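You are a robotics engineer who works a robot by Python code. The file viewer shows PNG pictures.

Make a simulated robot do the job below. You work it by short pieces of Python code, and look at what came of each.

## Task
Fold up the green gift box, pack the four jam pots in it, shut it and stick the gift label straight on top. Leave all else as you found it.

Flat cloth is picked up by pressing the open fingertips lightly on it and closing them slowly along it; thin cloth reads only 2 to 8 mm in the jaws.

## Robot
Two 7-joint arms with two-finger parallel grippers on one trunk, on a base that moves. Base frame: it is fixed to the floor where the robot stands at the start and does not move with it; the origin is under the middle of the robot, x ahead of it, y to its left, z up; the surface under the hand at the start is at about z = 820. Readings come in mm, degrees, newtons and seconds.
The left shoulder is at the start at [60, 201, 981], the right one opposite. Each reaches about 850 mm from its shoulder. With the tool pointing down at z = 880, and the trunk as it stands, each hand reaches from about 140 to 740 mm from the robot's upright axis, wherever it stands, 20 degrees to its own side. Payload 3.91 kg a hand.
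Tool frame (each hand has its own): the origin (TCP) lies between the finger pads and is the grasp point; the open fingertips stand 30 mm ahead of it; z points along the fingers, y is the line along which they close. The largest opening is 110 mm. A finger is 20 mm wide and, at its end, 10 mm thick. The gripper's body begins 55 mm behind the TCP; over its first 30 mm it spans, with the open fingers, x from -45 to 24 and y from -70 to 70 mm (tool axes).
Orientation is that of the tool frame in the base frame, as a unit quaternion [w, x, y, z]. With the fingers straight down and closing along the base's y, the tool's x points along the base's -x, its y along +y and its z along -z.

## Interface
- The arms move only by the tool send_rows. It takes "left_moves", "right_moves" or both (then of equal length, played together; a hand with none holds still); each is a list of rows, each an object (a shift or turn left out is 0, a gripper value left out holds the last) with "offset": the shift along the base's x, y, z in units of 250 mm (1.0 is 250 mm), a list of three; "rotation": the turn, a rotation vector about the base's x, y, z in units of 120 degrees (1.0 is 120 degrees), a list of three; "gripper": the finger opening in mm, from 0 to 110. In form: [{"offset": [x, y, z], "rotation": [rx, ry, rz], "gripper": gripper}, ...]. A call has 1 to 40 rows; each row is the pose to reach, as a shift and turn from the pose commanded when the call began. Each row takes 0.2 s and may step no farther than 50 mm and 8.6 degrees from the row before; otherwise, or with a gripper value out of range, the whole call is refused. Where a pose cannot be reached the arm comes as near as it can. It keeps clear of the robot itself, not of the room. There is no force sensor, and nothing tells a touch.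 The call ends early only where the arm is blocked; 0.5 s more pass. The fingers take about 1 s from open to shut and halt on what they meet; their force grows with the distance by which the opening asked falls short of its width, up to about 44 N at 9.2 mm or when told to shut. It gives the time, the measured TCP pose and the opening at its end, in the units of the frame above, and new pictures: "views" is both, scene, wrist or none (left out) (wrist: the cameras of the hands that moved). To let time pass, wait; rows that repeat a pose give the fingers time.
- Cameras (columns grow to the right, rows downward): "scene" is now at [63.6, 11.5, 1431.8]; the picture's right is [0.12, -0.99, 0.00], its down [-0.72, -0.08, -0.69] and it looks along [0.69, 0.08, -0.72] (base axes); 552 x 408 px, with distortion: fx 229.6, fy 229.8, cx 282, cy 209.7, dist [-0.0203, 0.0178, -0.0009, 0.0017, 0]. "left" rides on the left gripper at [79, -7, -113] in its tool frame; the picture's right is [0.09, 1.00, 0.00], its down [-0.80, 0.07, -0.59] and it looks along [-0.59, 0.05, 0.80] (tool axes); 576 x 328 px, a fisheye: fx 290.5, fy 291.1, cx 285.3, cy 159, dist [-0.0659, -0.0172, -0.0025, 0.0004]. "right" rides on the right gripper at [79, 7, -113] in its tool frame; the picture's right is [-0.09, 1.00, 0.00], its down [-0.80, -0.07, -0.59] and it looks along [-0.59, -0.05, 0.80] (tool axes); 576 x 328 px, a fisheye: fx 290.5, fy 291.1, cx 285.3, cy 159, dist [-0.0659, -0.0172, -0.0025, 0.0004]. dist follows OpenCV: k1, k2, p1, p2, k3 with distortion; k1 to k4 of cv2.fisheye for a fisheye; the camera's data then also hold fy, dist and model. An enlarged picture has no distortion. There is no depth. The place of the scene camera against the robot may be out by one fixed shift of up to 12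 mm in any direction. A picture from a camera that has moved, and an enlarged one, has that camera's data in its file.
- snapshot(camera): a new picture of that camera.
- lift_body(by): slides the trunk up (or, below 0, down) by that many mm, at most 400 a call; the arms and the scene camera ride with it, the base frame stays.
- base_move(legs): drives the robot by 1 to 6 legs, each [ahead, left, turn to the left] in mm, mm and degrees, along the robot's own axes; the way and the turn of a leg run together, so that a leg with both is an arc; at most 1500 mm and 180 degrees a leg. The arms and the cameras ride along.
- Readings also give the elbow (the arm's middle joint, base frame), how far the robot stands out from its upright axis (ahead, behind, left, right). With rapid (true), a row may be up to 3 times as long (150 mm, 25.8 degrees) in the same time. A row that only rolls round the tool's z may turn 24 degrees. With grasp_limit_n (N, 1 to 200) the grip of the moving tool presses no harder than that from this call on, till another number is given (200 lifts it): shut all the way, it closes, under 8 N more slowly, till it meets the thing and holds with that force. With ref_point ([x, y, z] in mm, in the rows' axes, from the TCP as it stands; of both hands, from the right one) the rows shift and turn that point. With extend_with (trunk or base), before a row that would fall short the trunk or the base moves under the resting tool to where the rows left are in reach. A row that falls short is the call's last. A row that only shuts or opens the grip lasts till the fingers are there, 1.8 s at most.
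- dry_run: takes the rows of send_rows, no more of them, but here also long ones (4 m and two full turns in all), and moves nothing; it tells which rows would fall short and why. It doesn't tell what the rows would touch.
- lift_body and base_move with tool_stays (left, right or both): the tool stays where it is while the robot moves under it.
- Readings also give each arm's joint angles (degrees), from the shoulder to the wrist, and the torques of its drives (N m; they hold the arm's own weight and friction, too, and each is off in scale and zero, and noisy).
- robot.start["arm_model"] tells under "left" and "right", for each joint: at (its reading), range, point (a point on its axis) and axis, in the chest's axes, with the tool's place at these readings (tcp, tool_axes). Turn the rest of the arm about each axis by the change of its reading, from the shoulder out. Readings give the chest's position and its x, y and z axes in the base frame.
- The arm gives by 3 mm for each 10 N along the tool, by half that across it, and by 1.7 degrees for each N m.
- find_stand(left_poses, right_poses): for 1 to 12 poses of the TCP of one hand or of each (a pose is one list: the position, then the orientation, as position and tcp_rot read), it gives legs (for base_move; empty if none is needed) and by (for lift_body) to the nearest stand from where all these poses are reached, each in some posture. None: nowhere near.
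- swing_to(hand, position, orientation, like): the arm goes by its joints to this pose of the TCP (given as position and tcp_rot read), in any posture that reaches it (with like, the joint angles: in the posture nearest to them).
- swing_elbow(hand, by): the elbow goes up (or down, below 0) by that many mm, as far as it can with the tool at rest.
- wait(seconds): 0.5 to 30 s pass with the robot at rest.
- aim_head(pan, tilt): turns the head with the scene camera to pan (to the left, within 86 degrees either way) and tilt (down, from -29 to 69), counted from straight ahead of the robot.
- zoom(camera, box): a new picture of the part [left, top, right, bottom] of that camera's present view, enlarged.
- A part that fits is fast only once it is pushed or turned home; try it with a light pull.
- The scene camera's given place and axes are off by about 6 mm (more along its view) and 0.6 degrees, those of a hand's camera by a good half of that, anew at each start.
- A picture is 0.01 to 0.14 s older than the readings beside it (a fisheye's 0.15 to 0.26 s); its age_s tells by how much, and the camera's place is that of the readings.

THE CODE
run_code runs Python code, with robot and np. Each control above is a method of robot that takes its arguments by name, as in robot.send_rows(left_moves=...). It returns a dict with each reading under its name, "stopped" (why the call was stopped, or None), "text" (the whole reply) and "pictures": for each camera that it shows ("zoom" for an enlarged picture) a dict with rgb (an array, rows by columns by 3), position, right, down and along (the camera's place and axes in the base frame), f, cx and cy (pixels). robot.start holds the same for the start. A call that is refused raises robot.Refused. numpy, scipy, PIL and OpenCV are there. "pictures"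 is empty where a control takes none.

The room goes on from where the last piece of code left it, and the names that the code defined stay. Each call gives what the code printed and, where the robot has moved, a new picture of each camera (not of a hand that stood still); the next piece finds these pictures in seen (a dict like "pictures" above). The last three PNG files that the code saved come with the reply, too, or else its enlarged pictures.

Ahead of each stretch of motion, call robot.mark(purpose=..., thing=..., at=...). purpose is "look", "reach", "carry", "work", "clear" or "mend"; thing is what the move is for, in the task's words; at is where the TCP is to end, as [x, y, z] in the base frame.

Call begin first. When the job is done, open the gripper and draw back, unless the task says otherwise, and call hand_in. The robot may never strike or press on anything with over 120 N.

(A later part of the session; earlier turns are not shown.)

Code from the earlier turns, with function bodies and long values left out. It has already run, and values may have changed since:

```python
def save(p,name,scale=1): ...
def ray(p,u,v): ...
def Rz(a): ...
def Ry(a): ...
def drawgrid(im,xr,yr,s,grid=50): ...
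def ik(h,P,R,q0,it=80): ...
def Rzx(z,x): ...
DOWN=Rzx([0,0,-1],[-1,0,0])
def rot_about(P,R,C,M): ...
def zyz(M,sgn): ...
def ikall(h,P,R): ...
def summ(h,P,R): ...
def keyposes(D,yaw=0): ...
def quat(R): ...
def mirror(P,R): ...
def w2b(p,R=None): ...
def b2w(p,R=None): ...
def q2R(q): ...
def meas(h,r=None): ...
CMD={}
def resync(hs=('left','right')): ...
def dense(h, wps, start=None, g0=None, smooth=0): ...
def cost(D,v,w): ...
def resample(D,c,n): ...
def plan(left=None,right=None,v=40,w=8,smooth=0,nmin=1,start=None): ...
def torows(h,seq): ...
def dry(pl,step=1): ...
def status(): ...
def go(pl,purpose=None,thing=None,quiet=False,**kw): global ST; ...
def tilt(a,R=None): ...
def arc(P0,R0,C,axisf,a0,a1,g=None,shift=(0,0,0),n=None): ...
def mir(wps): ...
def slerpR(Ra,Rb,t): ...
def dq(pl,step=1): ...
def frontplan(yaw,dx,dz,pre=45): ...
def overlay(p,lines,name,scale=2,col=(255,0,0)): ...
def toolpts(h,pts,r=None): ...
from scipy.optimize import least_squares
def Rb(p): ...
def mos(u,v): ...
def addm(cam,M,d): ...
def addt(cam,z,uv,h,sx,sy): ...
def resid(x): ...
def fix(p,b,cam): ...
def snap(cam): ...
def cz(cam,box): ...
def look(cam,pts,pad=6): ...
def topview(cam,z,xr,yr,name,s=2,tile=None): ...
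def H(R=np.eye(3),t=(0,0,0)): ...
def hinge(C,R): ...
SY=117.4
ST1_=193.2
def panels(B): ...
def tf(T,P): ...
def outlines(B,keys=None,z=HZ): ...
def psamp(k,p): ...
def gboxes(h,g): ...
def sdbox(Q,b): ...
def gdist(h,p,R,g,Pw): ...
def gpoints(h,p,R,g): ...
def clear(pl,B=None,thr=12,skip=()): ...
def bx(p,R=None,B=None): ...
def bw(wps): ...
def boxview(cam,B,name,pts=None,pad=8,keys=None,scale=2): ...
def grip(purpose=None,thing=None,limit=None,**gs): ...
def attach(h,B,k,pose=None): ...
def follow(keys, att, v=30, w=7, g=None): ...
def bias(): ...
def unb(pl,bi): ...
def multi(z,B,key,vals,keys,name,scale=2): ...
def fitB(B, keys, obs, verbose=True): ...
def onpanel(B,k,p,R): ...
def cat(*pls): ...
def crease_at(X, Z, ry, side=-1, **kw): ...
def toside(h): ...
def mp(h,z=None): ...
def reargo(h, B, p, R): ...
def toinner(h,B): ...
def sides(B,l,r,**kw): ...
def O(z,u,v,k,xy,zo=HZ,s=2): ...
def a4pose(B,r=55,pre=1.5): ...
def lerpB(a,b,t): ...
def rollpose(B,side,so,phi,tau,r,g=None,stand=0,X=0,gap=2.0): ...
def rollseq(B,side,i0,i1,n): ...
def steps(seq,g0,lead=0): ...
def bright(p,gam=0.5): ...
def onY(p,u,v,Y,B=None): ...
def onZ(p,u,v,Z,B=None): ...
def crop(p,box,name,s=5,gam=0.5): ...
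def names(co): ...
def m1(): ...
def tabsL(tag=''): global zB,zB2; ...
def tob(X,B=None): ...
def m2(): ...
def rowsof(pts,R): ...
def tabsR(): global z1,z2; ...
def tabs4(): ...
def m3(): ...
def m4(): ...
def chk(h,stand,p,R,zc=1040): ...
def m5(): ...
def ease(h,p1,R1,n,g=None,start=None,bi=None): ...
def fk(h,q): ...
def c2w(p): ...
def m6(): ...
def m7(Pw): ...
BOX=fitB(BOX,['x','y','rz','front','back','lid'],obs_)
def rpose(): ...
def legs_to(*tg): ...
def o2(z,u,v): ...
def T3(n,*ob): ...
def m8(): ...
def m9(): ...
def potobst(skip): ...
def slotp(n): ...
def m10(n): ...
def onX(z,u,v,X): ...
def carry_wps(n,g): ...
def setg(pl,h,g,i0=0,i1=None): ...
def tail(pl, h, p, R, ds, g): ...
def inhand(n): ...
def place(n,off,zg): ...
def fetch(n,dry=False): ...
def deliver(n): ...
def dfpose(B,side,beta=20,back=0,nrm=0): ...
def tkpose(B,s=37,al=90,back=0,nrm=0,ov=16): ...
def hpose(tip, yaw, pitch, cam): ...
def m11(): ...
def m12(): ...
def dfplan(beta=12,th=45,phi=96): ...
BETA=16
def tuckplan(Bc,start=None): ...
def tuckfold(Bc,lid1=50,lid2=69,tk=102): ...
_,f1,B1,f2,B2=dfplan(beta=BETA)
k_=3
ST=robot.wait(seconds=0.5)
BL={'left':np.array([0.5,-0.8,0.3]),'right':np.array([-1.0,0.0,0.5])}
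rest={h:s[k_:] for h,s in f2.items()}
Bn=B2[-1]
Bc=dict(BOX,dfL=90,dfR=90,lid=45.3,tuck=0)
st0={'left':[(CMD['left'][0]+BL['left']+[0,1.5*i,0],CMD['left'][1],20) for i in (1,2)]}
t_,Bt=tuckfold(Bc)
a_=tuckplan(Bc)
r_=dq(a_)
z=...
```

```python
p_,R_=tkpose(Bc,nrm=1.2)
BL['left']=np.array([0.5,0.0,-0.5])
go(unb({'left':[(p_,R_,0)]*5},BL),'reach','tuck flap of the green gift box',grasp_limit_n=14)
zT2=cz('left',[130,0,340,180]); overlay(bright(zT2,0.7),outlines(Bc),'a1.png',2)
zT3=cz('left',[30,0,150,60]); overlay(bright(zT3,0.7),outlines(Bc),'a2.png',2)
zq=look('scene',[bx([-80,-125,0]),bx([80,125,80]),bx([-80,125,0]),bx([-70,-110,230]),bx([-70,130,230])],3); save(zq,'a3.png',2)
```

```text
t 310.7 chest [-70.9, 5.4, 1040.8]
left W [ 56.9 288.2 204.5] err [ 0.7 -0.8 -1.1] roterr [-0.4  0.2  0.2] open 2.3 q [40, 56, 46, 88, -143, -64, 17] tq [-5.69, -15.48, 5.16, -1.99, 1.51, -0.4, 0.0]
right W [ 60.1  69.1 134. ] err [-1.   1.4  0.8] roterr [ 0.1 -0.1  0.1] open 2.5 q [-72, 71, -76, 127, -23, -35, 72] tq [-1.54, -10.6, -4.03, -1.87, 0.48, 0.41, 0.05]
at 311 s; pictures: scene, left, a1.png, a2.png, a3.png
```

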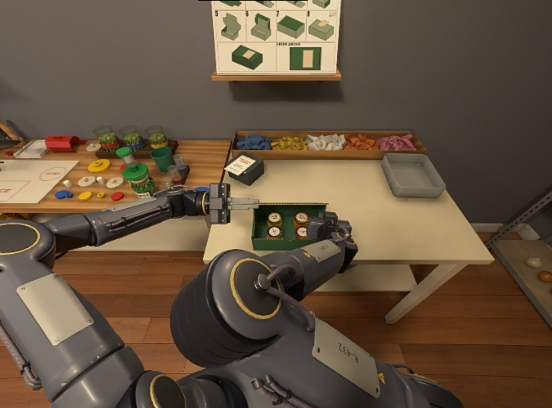

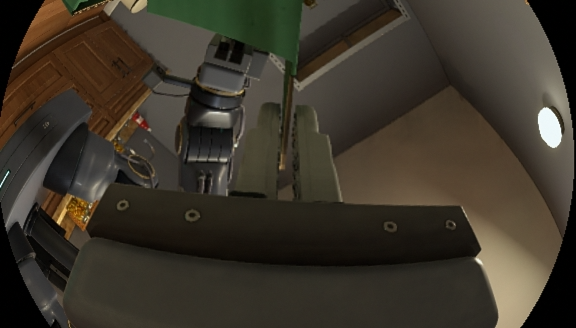

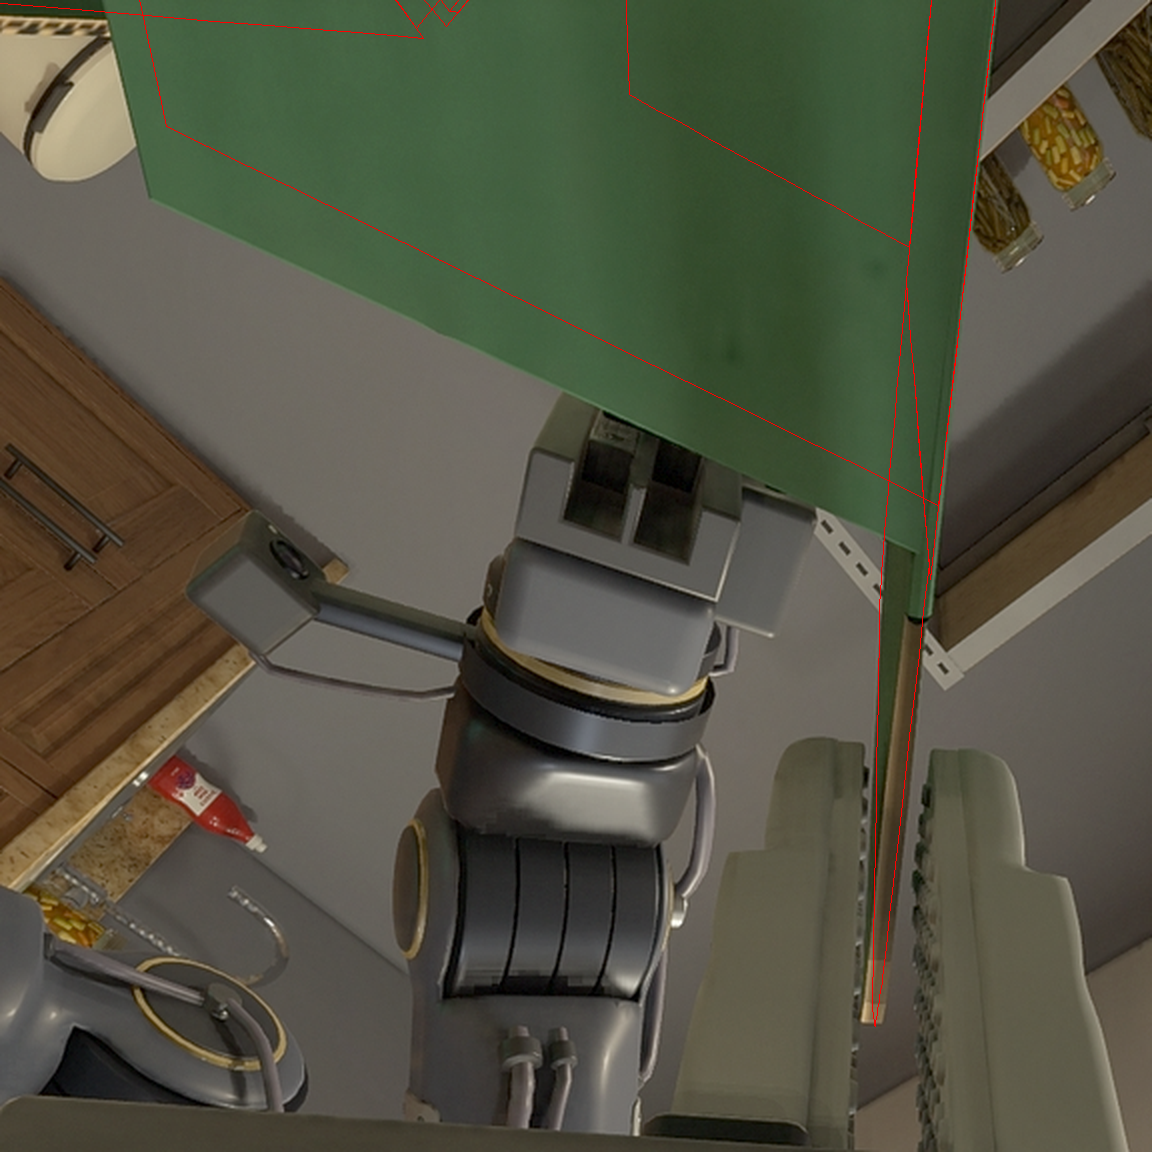

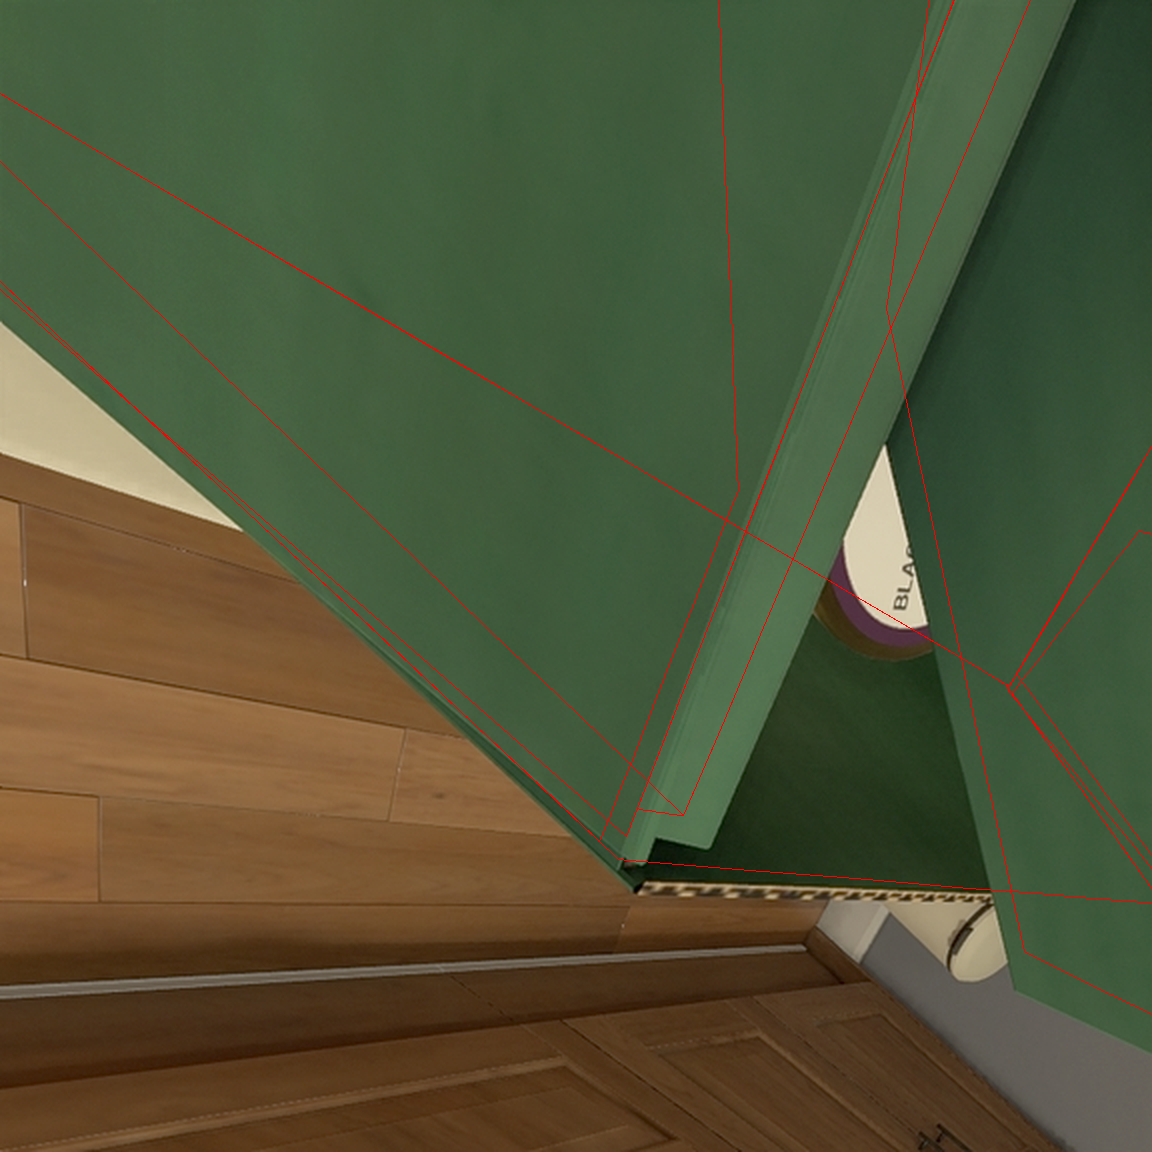

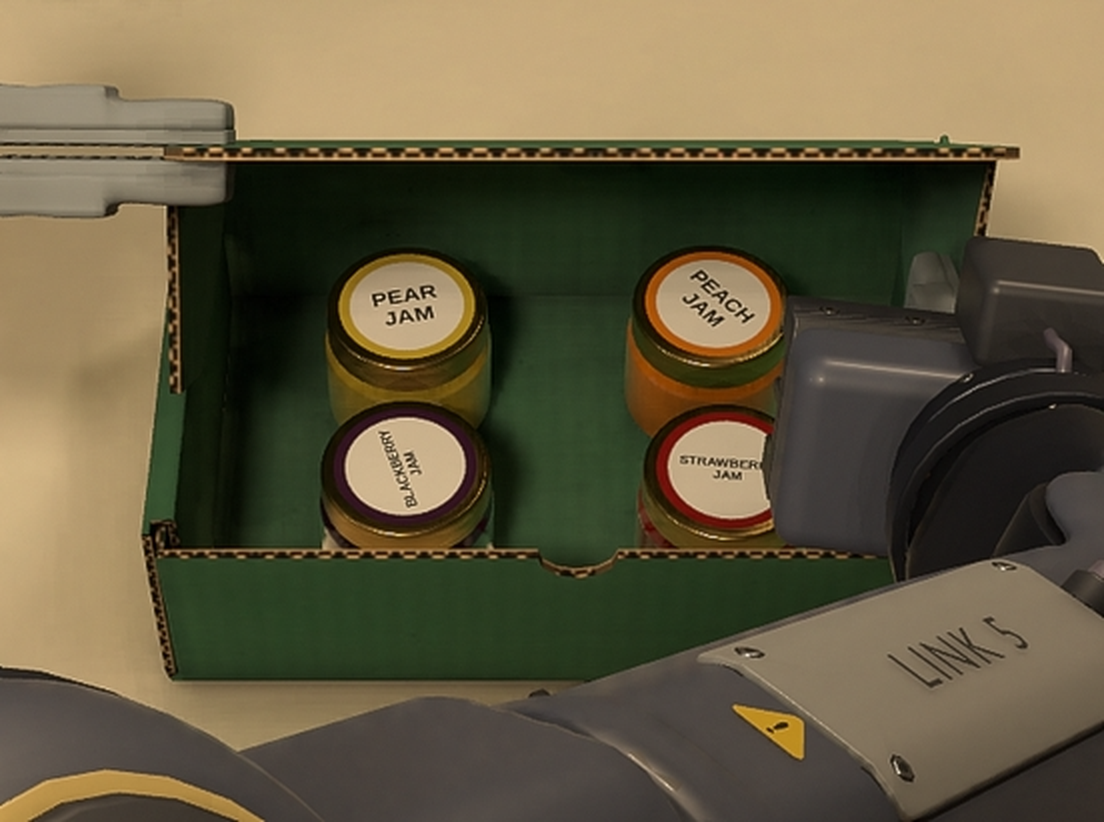

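```python
def inpanel(B,k,X): 
    T=panels(B)[k][0]; return T[:3,:3].T@(np.array(X)-T[:3,3])
def onYw(z,u,v,Y):
    zz,uu,vv=o2(z,u,v); o=b2w(np.array(z['position'])); d=b2w(np.array(z['position'])+ray(z,uu,vv))-o; return o+d*(Y-o[1])/d[1]
ob=[O(zq,160,549,'front',(-148.4,114.9)),O(zq,177,680,'front',(-73.8,114.9),0),O(zq,539,550,'front',(-148.4,11)),O(zq,619,550,'front',(-148.4,-11)),O(zq,165,153,'tuck',(344.9,103),1.25),O(zq,1018,153,'tuck',(344.9,-103),1.25),
    O(zT3,640,882,'front',(-148.4,114.9))]
Bf=fitB(Bc,['x','y','rz','front','lid'],ob)
def m13(B):
    y0=B['y']
    for n,uv,Y in (('df tip corner',(150,197),110.8),('df at crease',(915,555),110),('lid corner',(925,617),109),('tuck tip',(873,1022),86),('tuck round start',(878,960),103),('tuck root',(912,625),103)):
        X=onYw(zT2,*uv,y0+Y); q=inpanel(B,'lid',X); print(n,np.round(X,1),'l,d',np.round([q[0]-148.4,q[2]-2.5],1))
    q=inpanel(B,'lid',meas('left')[0]); print('tcp l,d',np.round([q[0]-148.4,q[2]-2.5,q[1]],1))
    q=inpanel(B,'lid',meas('right')[0]); print('right tcp l,d',np.round([q[0]-148.4,q[2]-2.5,q[1]],1), np.round(inpanel(dict(B,dfR=96),'lid',dfpose(dict(B,dfR=96),'R',BETA)[0])-[148.4,0,2.5],1))
m13(Bf)
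```

```text
{'x': 109.4, 'y': 173.0, 'rz': 0.6, 'front': 85.1, 'lid': 45.7} res [0.6 1.8 0.3 0.3 1.4 1.5 2.2]
df tip corner [ 54.6 283.8 115.2] l,d [118.5  62.9]
df at crease [ 84.3 283.  175.6] l,d [140.6  -0.7]
lid corner [ 81.2 282.  181.2] l,d [146.8  -2.4]
tuck tip [ 33.  259.  231.3] l,d [216.4  -3.1]
tuck round start [ 48.7 276.  213.6] l,d [192.7  -2. ]
tuck root [ 78.4 276.  182.8] l,d [150.   -1.5]
tcp l,d [180.4  -1.5 115.7]
right tcp l,d [ 129.5   47.3 -103.5] [ 126.4 -102.5   46.6]
at 311 s; pictures: none, as the robot has not moved
```

```python
ob2=ob+[O(zT2,150,197,'dfL',(262.4,172.5),0),O(zT2,873,1022,'tuck',(362.9,86),1.25),O(zT2,925,617,'lid',(292.9,107.5),1.25),O(zq,176,391,'dfL',(262.4,172.5),1.25),O(zq,945,137,'soR',(75,-(SY+ST1_-SY)),1.25)][:4]
Bf=fitB(dict(Bf,dfL=89),['x','y','rz','front','back','lid','dfL'],ob2)
m13(Bf)
overlay(bright(zT2,0.7),outlines(Bf),'a1.png',2); overlay(zq,outlines(Bf),'a2.png',2)
```

```text
{'x': 108.5, 'y': 172.8, 'rz': 0.3, 'front': 85.6, 'back': 91.6, 'lid': 41.8, 'dfL': 89.1} res [0.6 1.7 0.4 0.3 1.9 2.2 2.2 0.8 0.5 1.1 0.3]
df tip corner [ 54.5 283.6 115.1] l,d [114.4  62.6]
df at crease [ 84.3 282.8 175.7] l,d [138.   -0.7]
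lid corner [ 81.1 281.8 181.3] l,d [144.2  -2.3]
tuck tip [ 32.9 258.8 231.4] l,d [213.8  -1.6]
tuck round start [ 48.6 275.8 213.7] l,d [190.2  -0.9]
tuck root [ 78.3 275.8 182.9] l,d [147.4  -1.3]
tcp l,d [177.7  -0.7 115.7]
right tcp l,d [ 125.2   46.4 -103.4] [ 126.4 -102.5   46.6]
at 311 s; pictures: a1.png, a2.png
```

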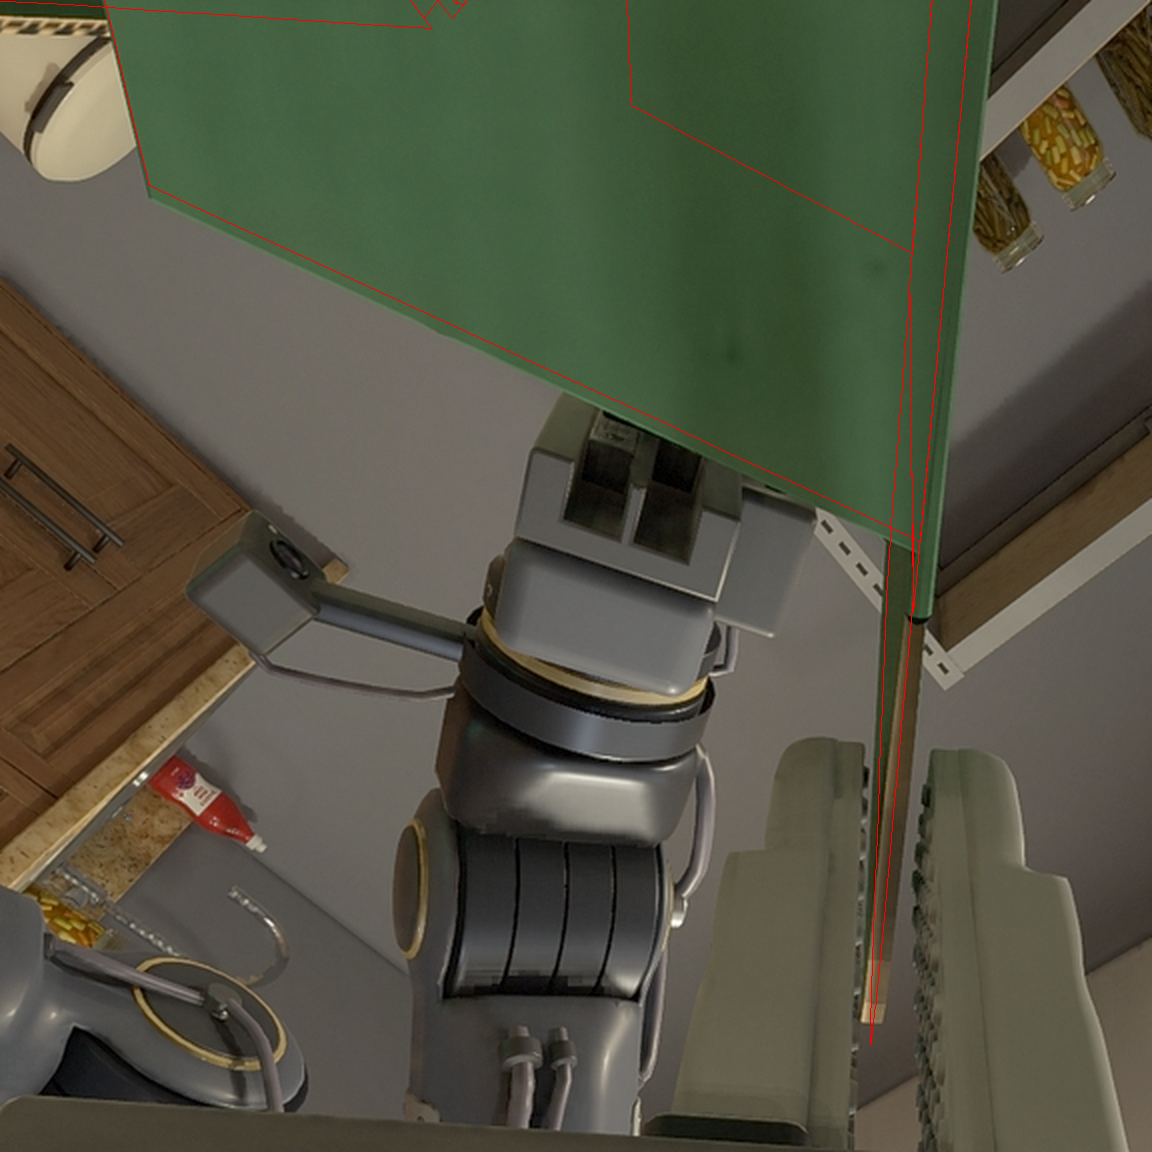

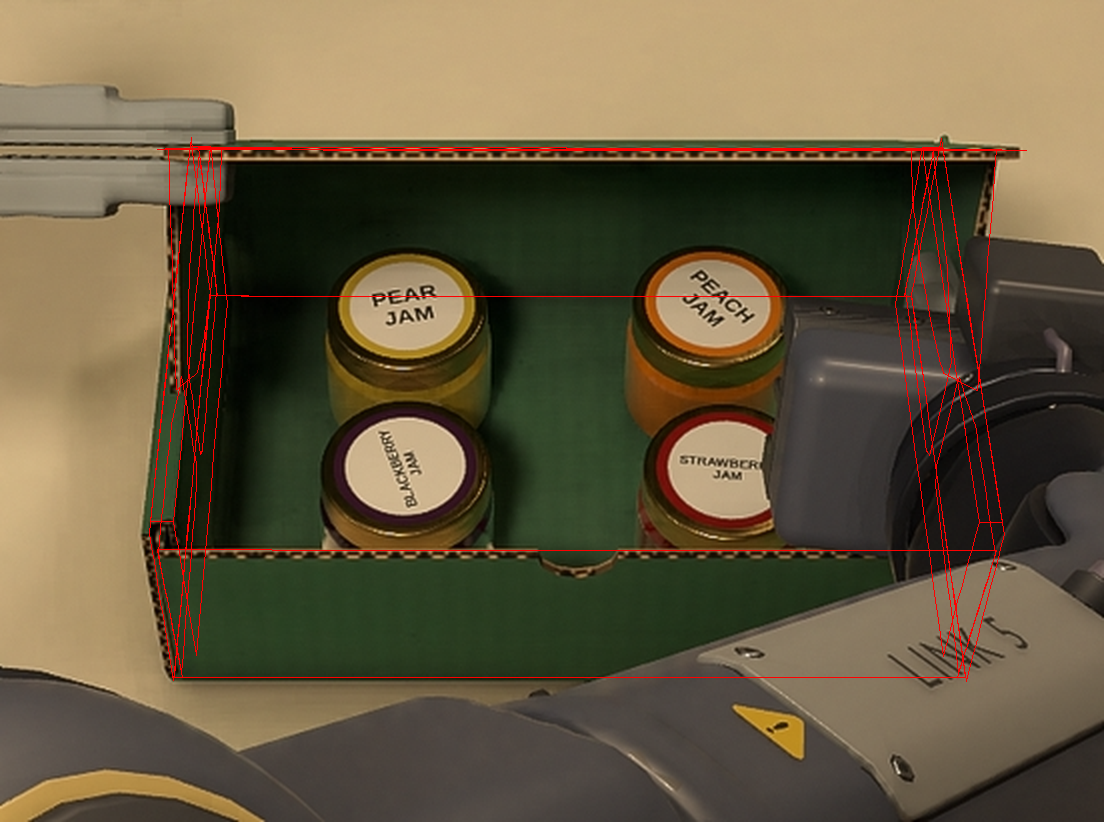

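```python
Bf=dict(Bf,dfL=89.5,dfR=89.5); BOX.update(x=Bf['x'],y=Bf['y'],rz=Bf['rz'],front=Bf['front'])
RPR=Ry(-18)@DOWN
def lidtouch(B,l,y,gap=0,R=RPR):
    T=panels(B)['lid'][0]; n=-T[:3,2]; c=tf(T,[148.4+l,y,0]); R=Rz(B['rz'])@R
    tip=c+n*(gap+10*abs(n@R[:,0]))
    return tip-30*R[:,2],R
attL={'left':('tuck',attach('left',Bf,'tuck',(meas('left')[0],CMD['left'][1])))}
Bk1=dict(Bf,back=88.5,lid=50.5,tuck=101); Bk2=dict(Bf,back=88.5,lid=70.5,tuck=101)
t1,Bt1=follow([Bf,Bk1],attL,v=25,w=8,g=0); t2,Bt2=follow([Bk1,Bk2],attL,v=14,w=6,g=0)
pr0,Rr0=CMD['right'][0]+BL['right'],CMD['right'][1]
pA=pr0-38*Rr0[:,2]+[0,-4,0]; pB=pA+[-15,-95,15]; pC=np.array([10,-50,215.])
ex=plan(right=[(pA,Rr0,20),(pB,slerpR(Rr0,RPR,0.25),20),(pC,slerpR(Rr0,RPR,0.7),20)],smooth=10,v=40)
pH,RH_=lidtouch(Bk2,115,-20,45); pT,_=lidtouch(Bk2,115,-20,2.5)
ov=plan(right=[(np.array([55,30,265.]),RH_,0),(pH+[0,0,55],RH_,0)],smooth=20,v=22,start={'right':ex['right']}); 
print(len(ex['right']),len(ov['right']),len(t1['left']),len(t2['left']),pH,pT)
n0=len(ex['right']); n1=len(t1['left'])
full={'left':[(CMD['left'][0]+BL['left'],CMD['left'][1],0)]*(n0-3)+t1['left'],'right':ov['right']}
m_=max(len(full['left']),len(full['right']))
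for h in full: full[h]=full[h]+[full[h][-1]]*(m_-len(full[h]))
setg(full,'right',20,0,n0); setg(full,'right',0,n0)
Bfull=[Bf]*(n0-3)+Bt1+[Bt1[-1]]*10
print(m_,dq(full)); clear(full,lambda i:Bfull[i],thr=20)
clear(t2,lambda i:Bt2[i],thr=12,skip=('tuck',))
```

```text
6 17 14 4 [ 86.56 152.64 194.72] [ 71.33 152.55 155.04]
17 OK
clear(17 rows): left-f+-tuck -2.2@16; left-f--tuck -1.0@2; right-f+-dfR 7.2@0; right-f--dfR 16.4@0; left-f--dfL -1.5@16; left-f+-dfL 8.4@16; left-f--lid 18.1@16
clear(4 rows): left-f+-dfL 8.4@0; left-f--dfL -1.5@0; left-f+-front 9.0@3; left-f+-feL 9.2@3; left-f--feL 6.9@3; left-f+-soL 5.7@3; left-f--soL 3.4@3; left-f+-ssL 5.6@3; left-f--ssL 3.5@3; left-f+-siL 5.6@3; left-f--siL 3.6@3
at 311 s; pictures: scene
```

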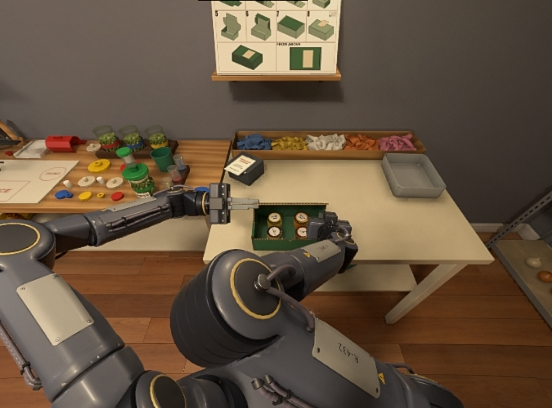

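```python
grip('clear','right dust flap of the green gift box',right=20)
BL['left']=np.array(meas('left')[0]-CMD['left'][0]); print(BL)
full['left']=[(CMD['left'][0]+BL['left'],CMD['left'][1],0)]*(n0-3)+t1['left']
go(unb(full,BL),'work','tuck flap of the green gift box',hand='left')
ST=robot.wait(seconds=0.5); status()
z=snap('left'); overlay(bright(z,0.7),outlines(Bk1),'a1.png',2)
zq=boxview('scene',Bk1,'a3.png')
```

```text
t 312.2 chest [-70.4, 5.2, 1040.8]
left W [ 57.3 288.1 204.8] err [ 1.1 -0.9 -0.8] roterr [-0.4  0.2  0.2] open 2.0 q [40, 56, 46, 88, -143, -64, 17] tq [-6.18, -15.04, 4.74, -1.6, 0.9, -0.54, -0.02]
right W [ 61.5  67.4 135.5] err [ 0.4 -0.3  2.3] roterr [-0.   0.1  0.1] open 19.6 q [-71, 71, -76, 127, -23, -35, 72] tq [-3.07, -10.12, -3.98, -2.75, 0.63, -0.59, -0.05]
{'left': array([ 1.07, -0.85, -0.8 ]), 'right': array([-1. ,  0. ,  0.5])}
t 316.9 chest [-70.1, 6.1, 1041.4]
left W [ 56.4 288.9 142.3] err [-0.9 -0.1 -0.2] roterr [-0.   0.7 -0.4] open 2.3 q [39, 61, 40, 87, -143, -63, -96] tq [-6.81, -17.03, 5.9, -1.57, 1.65, -0.65, -0.42]
right W [ 88.  149.9 249.6] err [ 0.4 -2.8  0.4] roterr [-0.3  0.  -0.4] open 0.0 q [-68, 67, -91, 79, -128, -73, 166] tq [-4.24, -13.37, -4.63, -4.59, 0.04, 0.22, -0.11]
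left W [ 56.4 288.9 142.5] err [-0.9 -0.1  0. ] roterr [-0.   0.7 -0.3] open 2.3 q [39, 61, 40, 88, -143, -63, -96] tq [-6.85, -16.67, 5.9, -1.66, 1.52, -0.65, -0.48]
right W [ 87.9 149.8 249.6] err [ 0.4 -2.9  0.4] roterr [-0.3  0.  -0.4] open 0.0 q [-68, 67, -91, 79, -128, -73, 166] tq [-4.31, -12.89, -4.73, -4.78, 0.12, 0.32, -0.04]
at 317 s; pictures: scene, right, left, a1.png, a3.png
```

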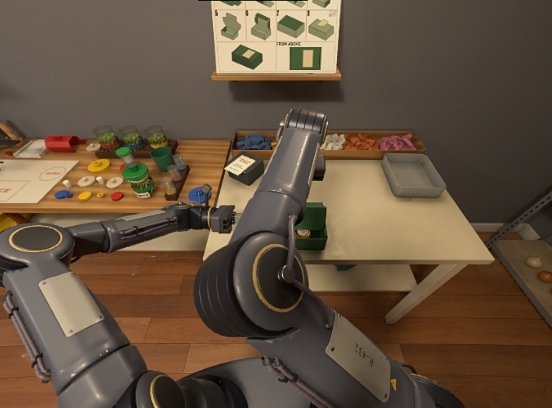

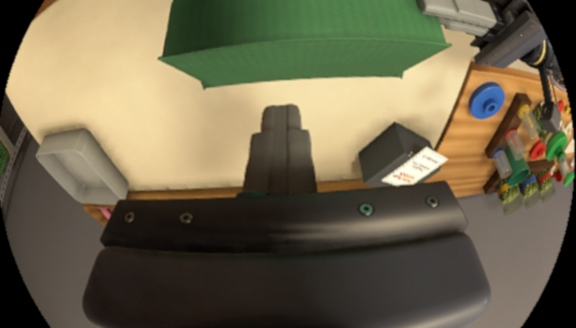

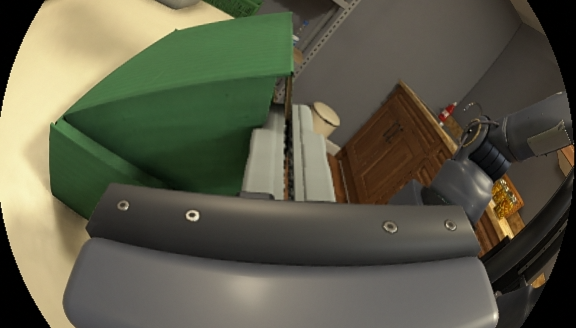

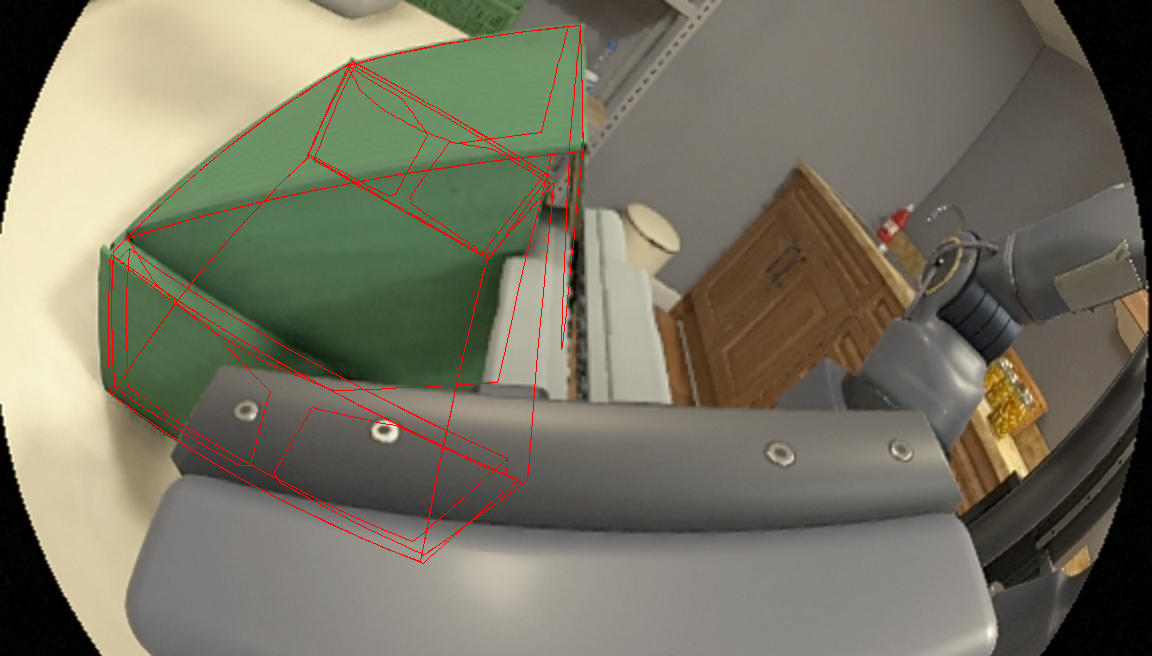

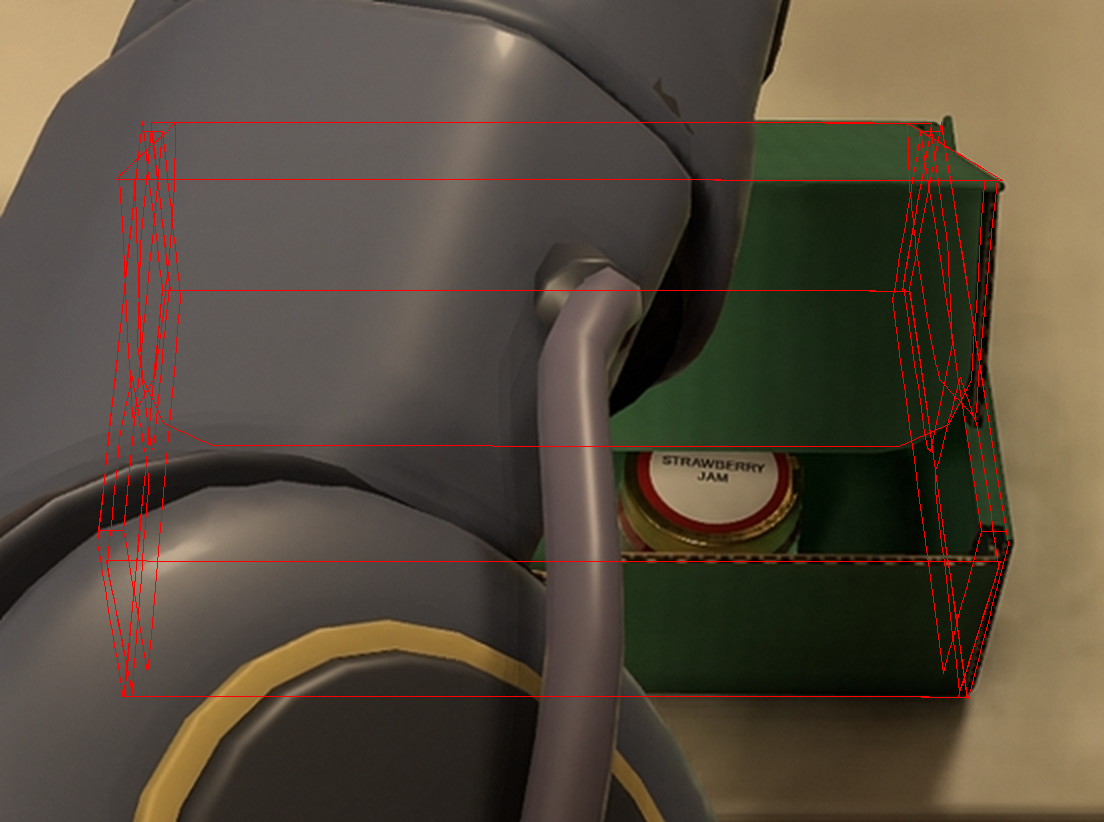

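```python
zl_=z
ob3=[O(zq,1000,555,'front',(-148.4,-114.9)),O(zq,966,693,'front',(-73.8,-114.9),0),O(zq,897,448,'tuck',(362.9,-86),0),O(zq,1003,187,'lid',(292.9,-107.5),1.25),O(zq,947,118,'soR',(75,-ST1_),1.25),
     O(zl_,581,24,'lid',(292.9,-107.5),0),O(zl_,584,147,'lid',(292.9,107.5),0),O(zl_,103,246,'soL',(75,ST1_),0),O(zl_,352,59,'soR',(75,-ST1_),1.25)]
print(ST1_)
Bg=fitB(Bk1,['x','y','rz','back','lid','tuck'],ob3)
def tipmargin(B):
    out=[]
    for y in (86,-86):
        for l in np.arange(B['lid'],80,0.25):
            P=panels(dict(B,lid=l)); t=tf(P['tuck'][0],[362.9,y,0]); q=inpanel(B,'front',t)
            if q[0]>-148.4: out.append((round(q[2]-2.5,1),round(B['back']+l-90,1))); break
    return out
print('margin',tipmargin(Bg),'planned',tipmargin(Bk1))
print('tcp in tuck',np.round(inpanel(Bg,'tuck',meas('left')[0])-[292.9,0,1.25],1),np.round(attL['left'][1][:3,3]-[292.9,0,1.25],1))
```

```text
193.2
{'x': 111.6, 'y': 171.6, 'rz': -0.1, 'back': 91.1, 'lid': 48.2, 'tuck': 104.2} res [0.3 1.7 0.9 1.  0.5 1.  0.8 0.7 0.7]
margin [(np.float64(5.1), np.float64(62.0)), (np.float64(5.1), np.float64(62.0))] planned [(np.float64(4.7), np.float64(62.5)), (np.float64(4.7), np.float64(62.5))]
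tcp in tuck [ 33.  117.2  -4. ] [ 33.2 115.7   0.6]
at 317 s; pictures: none, as the robot has not moved
```

```python
def fit_hand(B,keys,obs,wt=1.5):
    p,R=meas('left')
    def f(x):
        Bq=dict(B,**dict(zip(keys,x))); ps=panels(Bq); out=[]
        for o in obs:
            z_,u,v,k,xy=o[:5]; X=w2b(tf(ps[k][0],[xy[0],xy[1],o[5]])); out+=list(np.cross(X-z_['position'],ray(z_,u,v)))
        q=inpanel(Bq,'tuck',p-0*R[:,2]+15*R[:,2]); n=ps['tuck'][0][:3,2]
        return np.r_[out,wt*(q[2]-1.25),wt*0.5*(q[0]-292.9-33.2),wt*np.degrees(n@R[:,0])*0.7,(x-x0)*0.002]
    x0=np.array([B.get(k,0) for k in keys],float); s=least_squares(f,x0)
    print(dict(zip(keys,np.round(s.x,1).tolist())),'res',np.round(np.linalg.norm(s.fun[:3*len(obs)].reshape(-1,3),axis=1),1),np.round(s.fun[3*len(obs):3*len(obs)+3],1))
    return dict(B,**dict(zip(keys,s.x.tolist())))
Bg=fit_hand(Bk1,['x','y','rz','back','lid','tuck'],ob3); print('margin',tipmargin(Bg))
attL={'left':('tuck',attach('left',Bg,'tuck',(CMD['left'][0],CMD['left'][1])))}
Bk3=dict(Bg,lid=59.5+90-Bg['back'])
t3,Bt3=follow([Bg,Bk3],attL,v=10,w=6,g=0)
pH,RH_=lidtouch(Bk3,115,-20,30)
BL['right']=np.array([0.4,-2.0,0.4])
t3['right']=[(p-BL['right'],R,g) for p,R,g in ease('right',pH,RH_,len(t3['left']))]
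print(len(t3['left']),dq(t3),pH)
```

```text
{'x': 111.4, 'y': 171.8, 'rz': 0.0, 'back': 91.6, 'lid': 47.3, 'tuck': 100.9} res [0.3 1.8 1.9 1.1 0.8 1.1 0.4 1.2 0.9] [-1.2  0.3 -0.3]
margin [(np.float64(0.6), np.float64(62.6)), (np.float64(0.6), np.float64(62.6))]
3 OK [ 94.4  151.82 196.19]
at 317 s; pictures: scene
```

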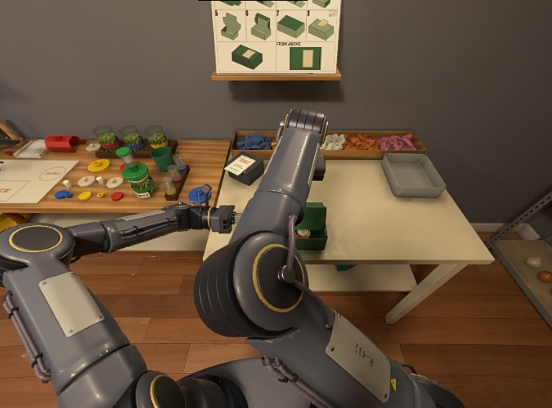

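```python
za=cz('left',[35,100,135,215]); overlay(bright(za,0.7),outlines(Bg),'a1.png',2)
zb_=cz('left',[235,55,315,150]); save(bright(zb_,0.7),'a2.png',2)
zc=cz('right',[150,20,240,100]); overlay(bright(zc,0.7),outlines(Bg),'a3.png',2)
```

```text
at 317 s; pictures: a1.png, a2.png, a3.png
```

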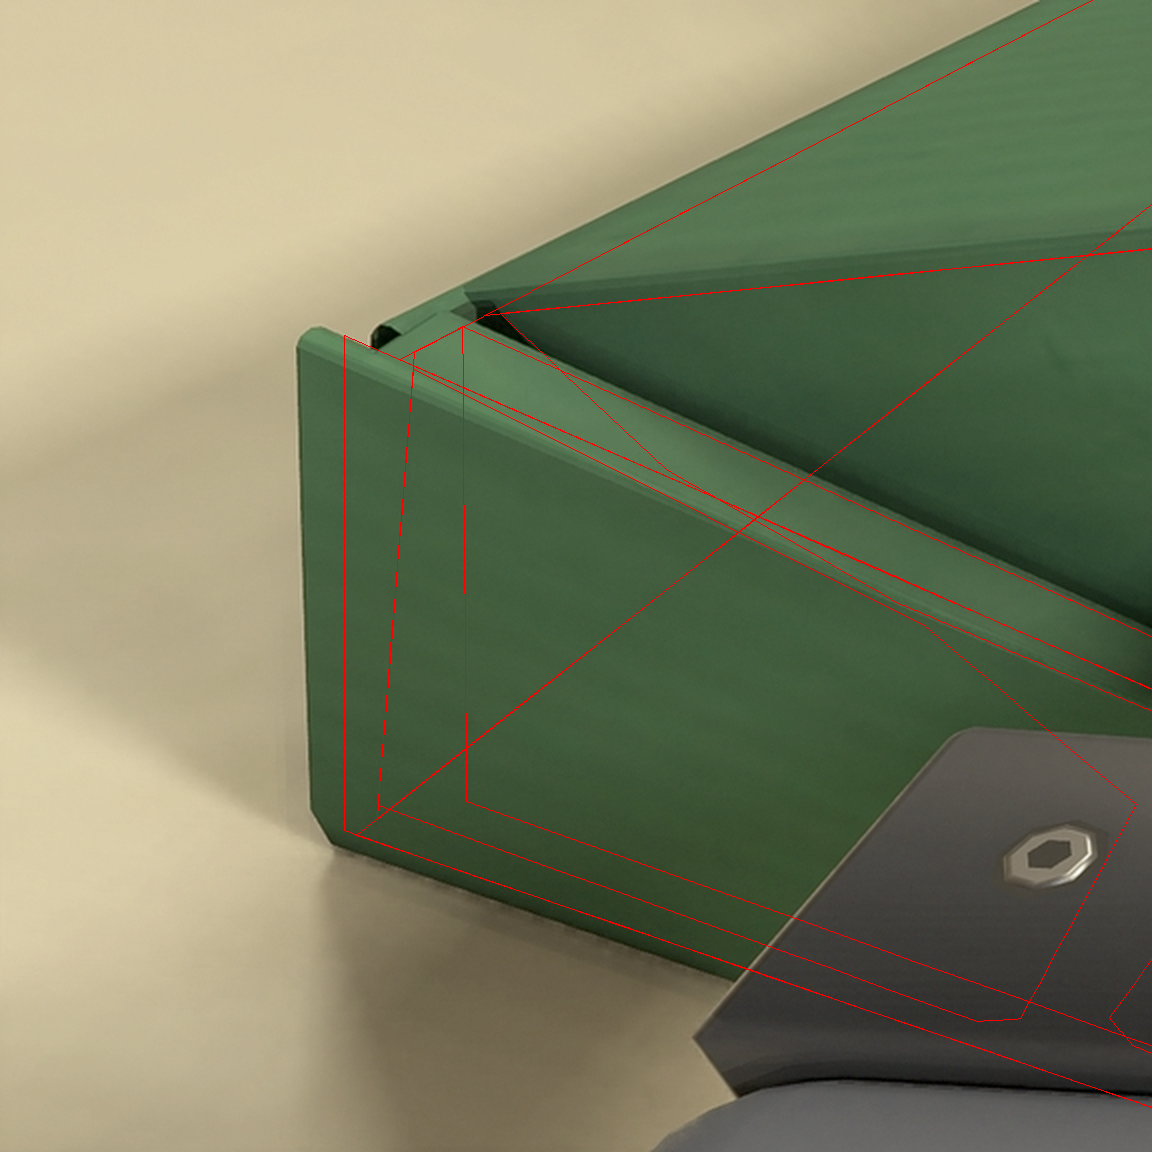

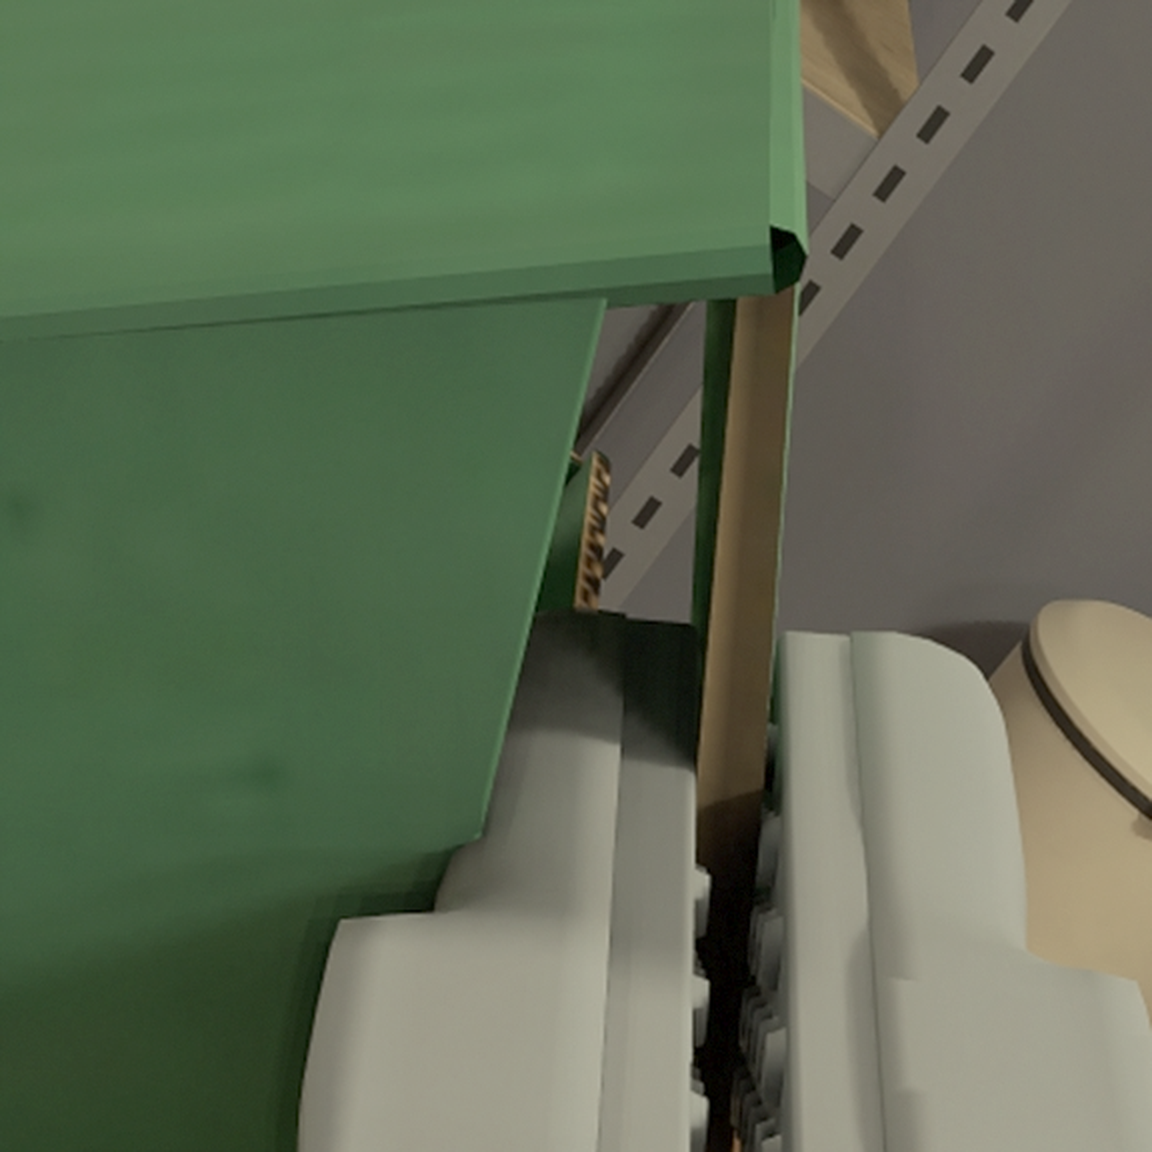

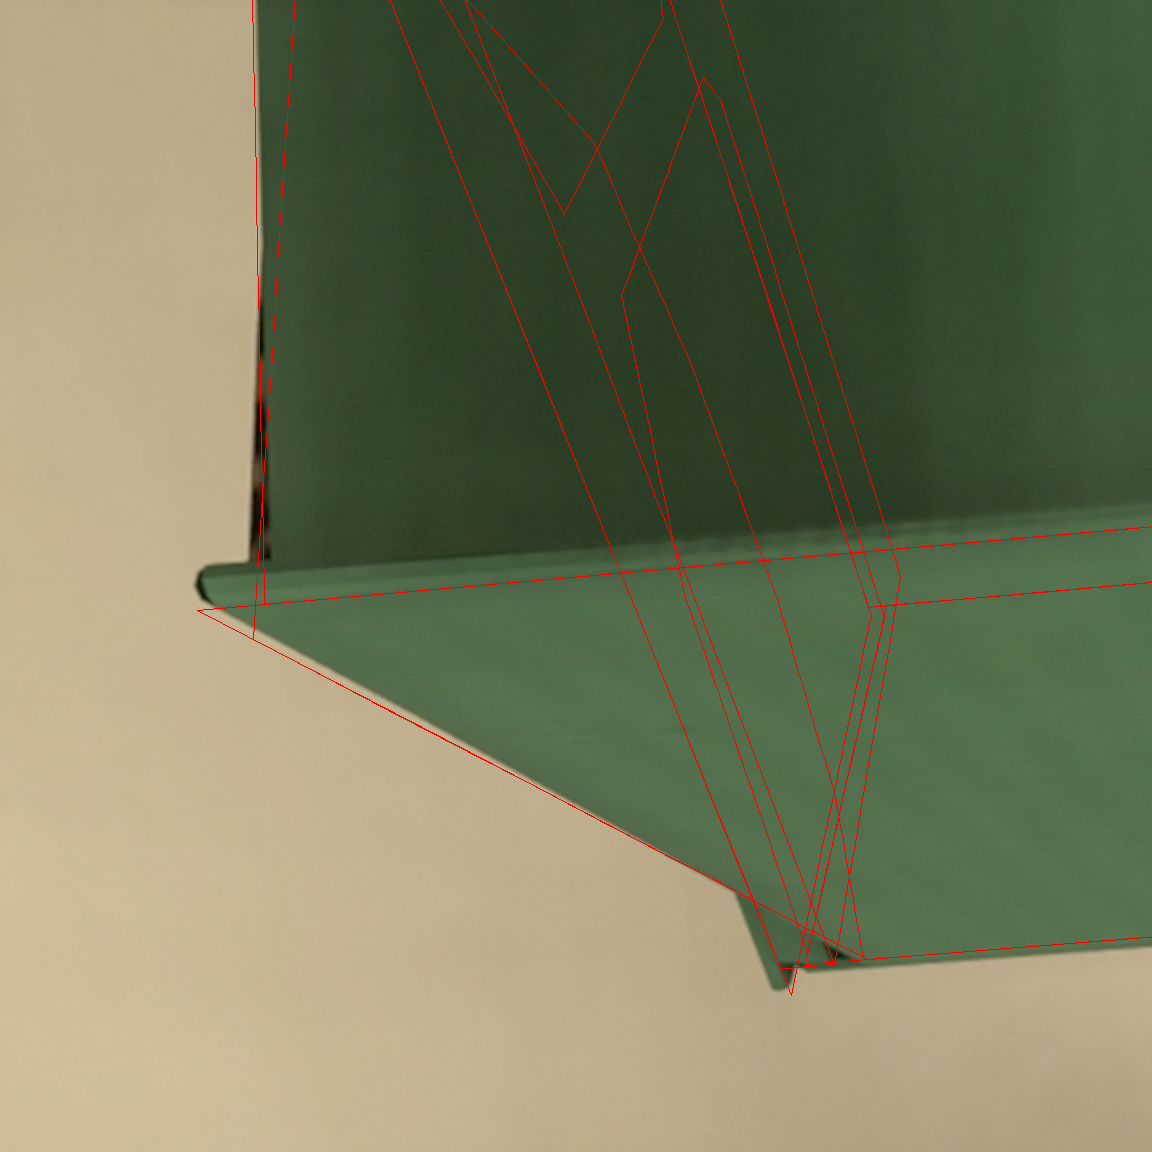

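```python
Bk3=dict(Bg,back=87.8,lid=59.0+90-87.8,tuck=Bg['tuck']-0.5)
t3,Bt3=follow([Bg,Bk3],attL,v=6,w=6,g=0)
pH,RH_=lidtouch(Bk3,115,-20,45)
t3['right']=[(p-BL['right'],R,g) for p,R,g in ease('right',pH,RH_,len(t3['left']))]
print(len(t3['left']),dq(t3),pH)
go(t3,'work','tuck flap of the green gift box',hand='left')
ST=robot.wait(seconds=0.5); status()
za=look('left',[bx([80,122,0]),bx([80,122,80]),bx([40,100,90])],8); overlay(bright(za,0.7),outlines(Bk3),'a1.png',2)
zq=look('scene',[bx([-85,-125,0]),bx([80,-125,80]),bx([-70,0,150]),bx([-80,0,0])],3); overlay(zq,outlines(Bk3),'a3.png',2)
zr_=snap('right'); overlay(zr_,outlines(Bk3),'a2.png',2); zl_=snap('left')
```

```text
4 OK [107.92 151.83 209.76]
t 318.7 chest [-70.3, 6.1, 1041.4]
left W [ 50.7 287.9 119.5] err [-1.6 -1.2  0. ] roterr [-0.1  0.6 -0.3] open 2.3 q [39, 63, 38, 88, -143, -63, -109] tq [-6.54, -15.69, 5.14, -2.07, 1.31, -0.29, -0.25]
right W [105.6 153.3 208.9] err [-1.9 -0.6 -0.5] roterr [-0.3 -0.1 -0.1] open 0.0 q [-64, 70, -88, 79, -124, -69, 165] tq [-5.01, -14.15, -4.65, -4.22, 0.12, 0.3, -0.07]
left W [ 51.  287.9 119.8] err [-1.2 -1.1  0.3] roterr [-0.2  0.7 -0.5] open 2.3 q [39, 63, 38, 88, -143, -63, -108] tq [-6.55, -16.21, 5.21, -2.11, 1.38, -0.38, -0.32]
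right W [105.4 153.3 209.2] err [-2.1 -0.6 -0.2] roterr [-0.3  0.  -0.1] open 0.0 q [-64, 70, -88, 80, -124, -69, 165] tq [-4.62, -14.2, -4.74, -4.35, 0.09, 0.27, -0.08]
at 319 s; pictures: scene, right, left, a1.png, a3.png, a2.png
```

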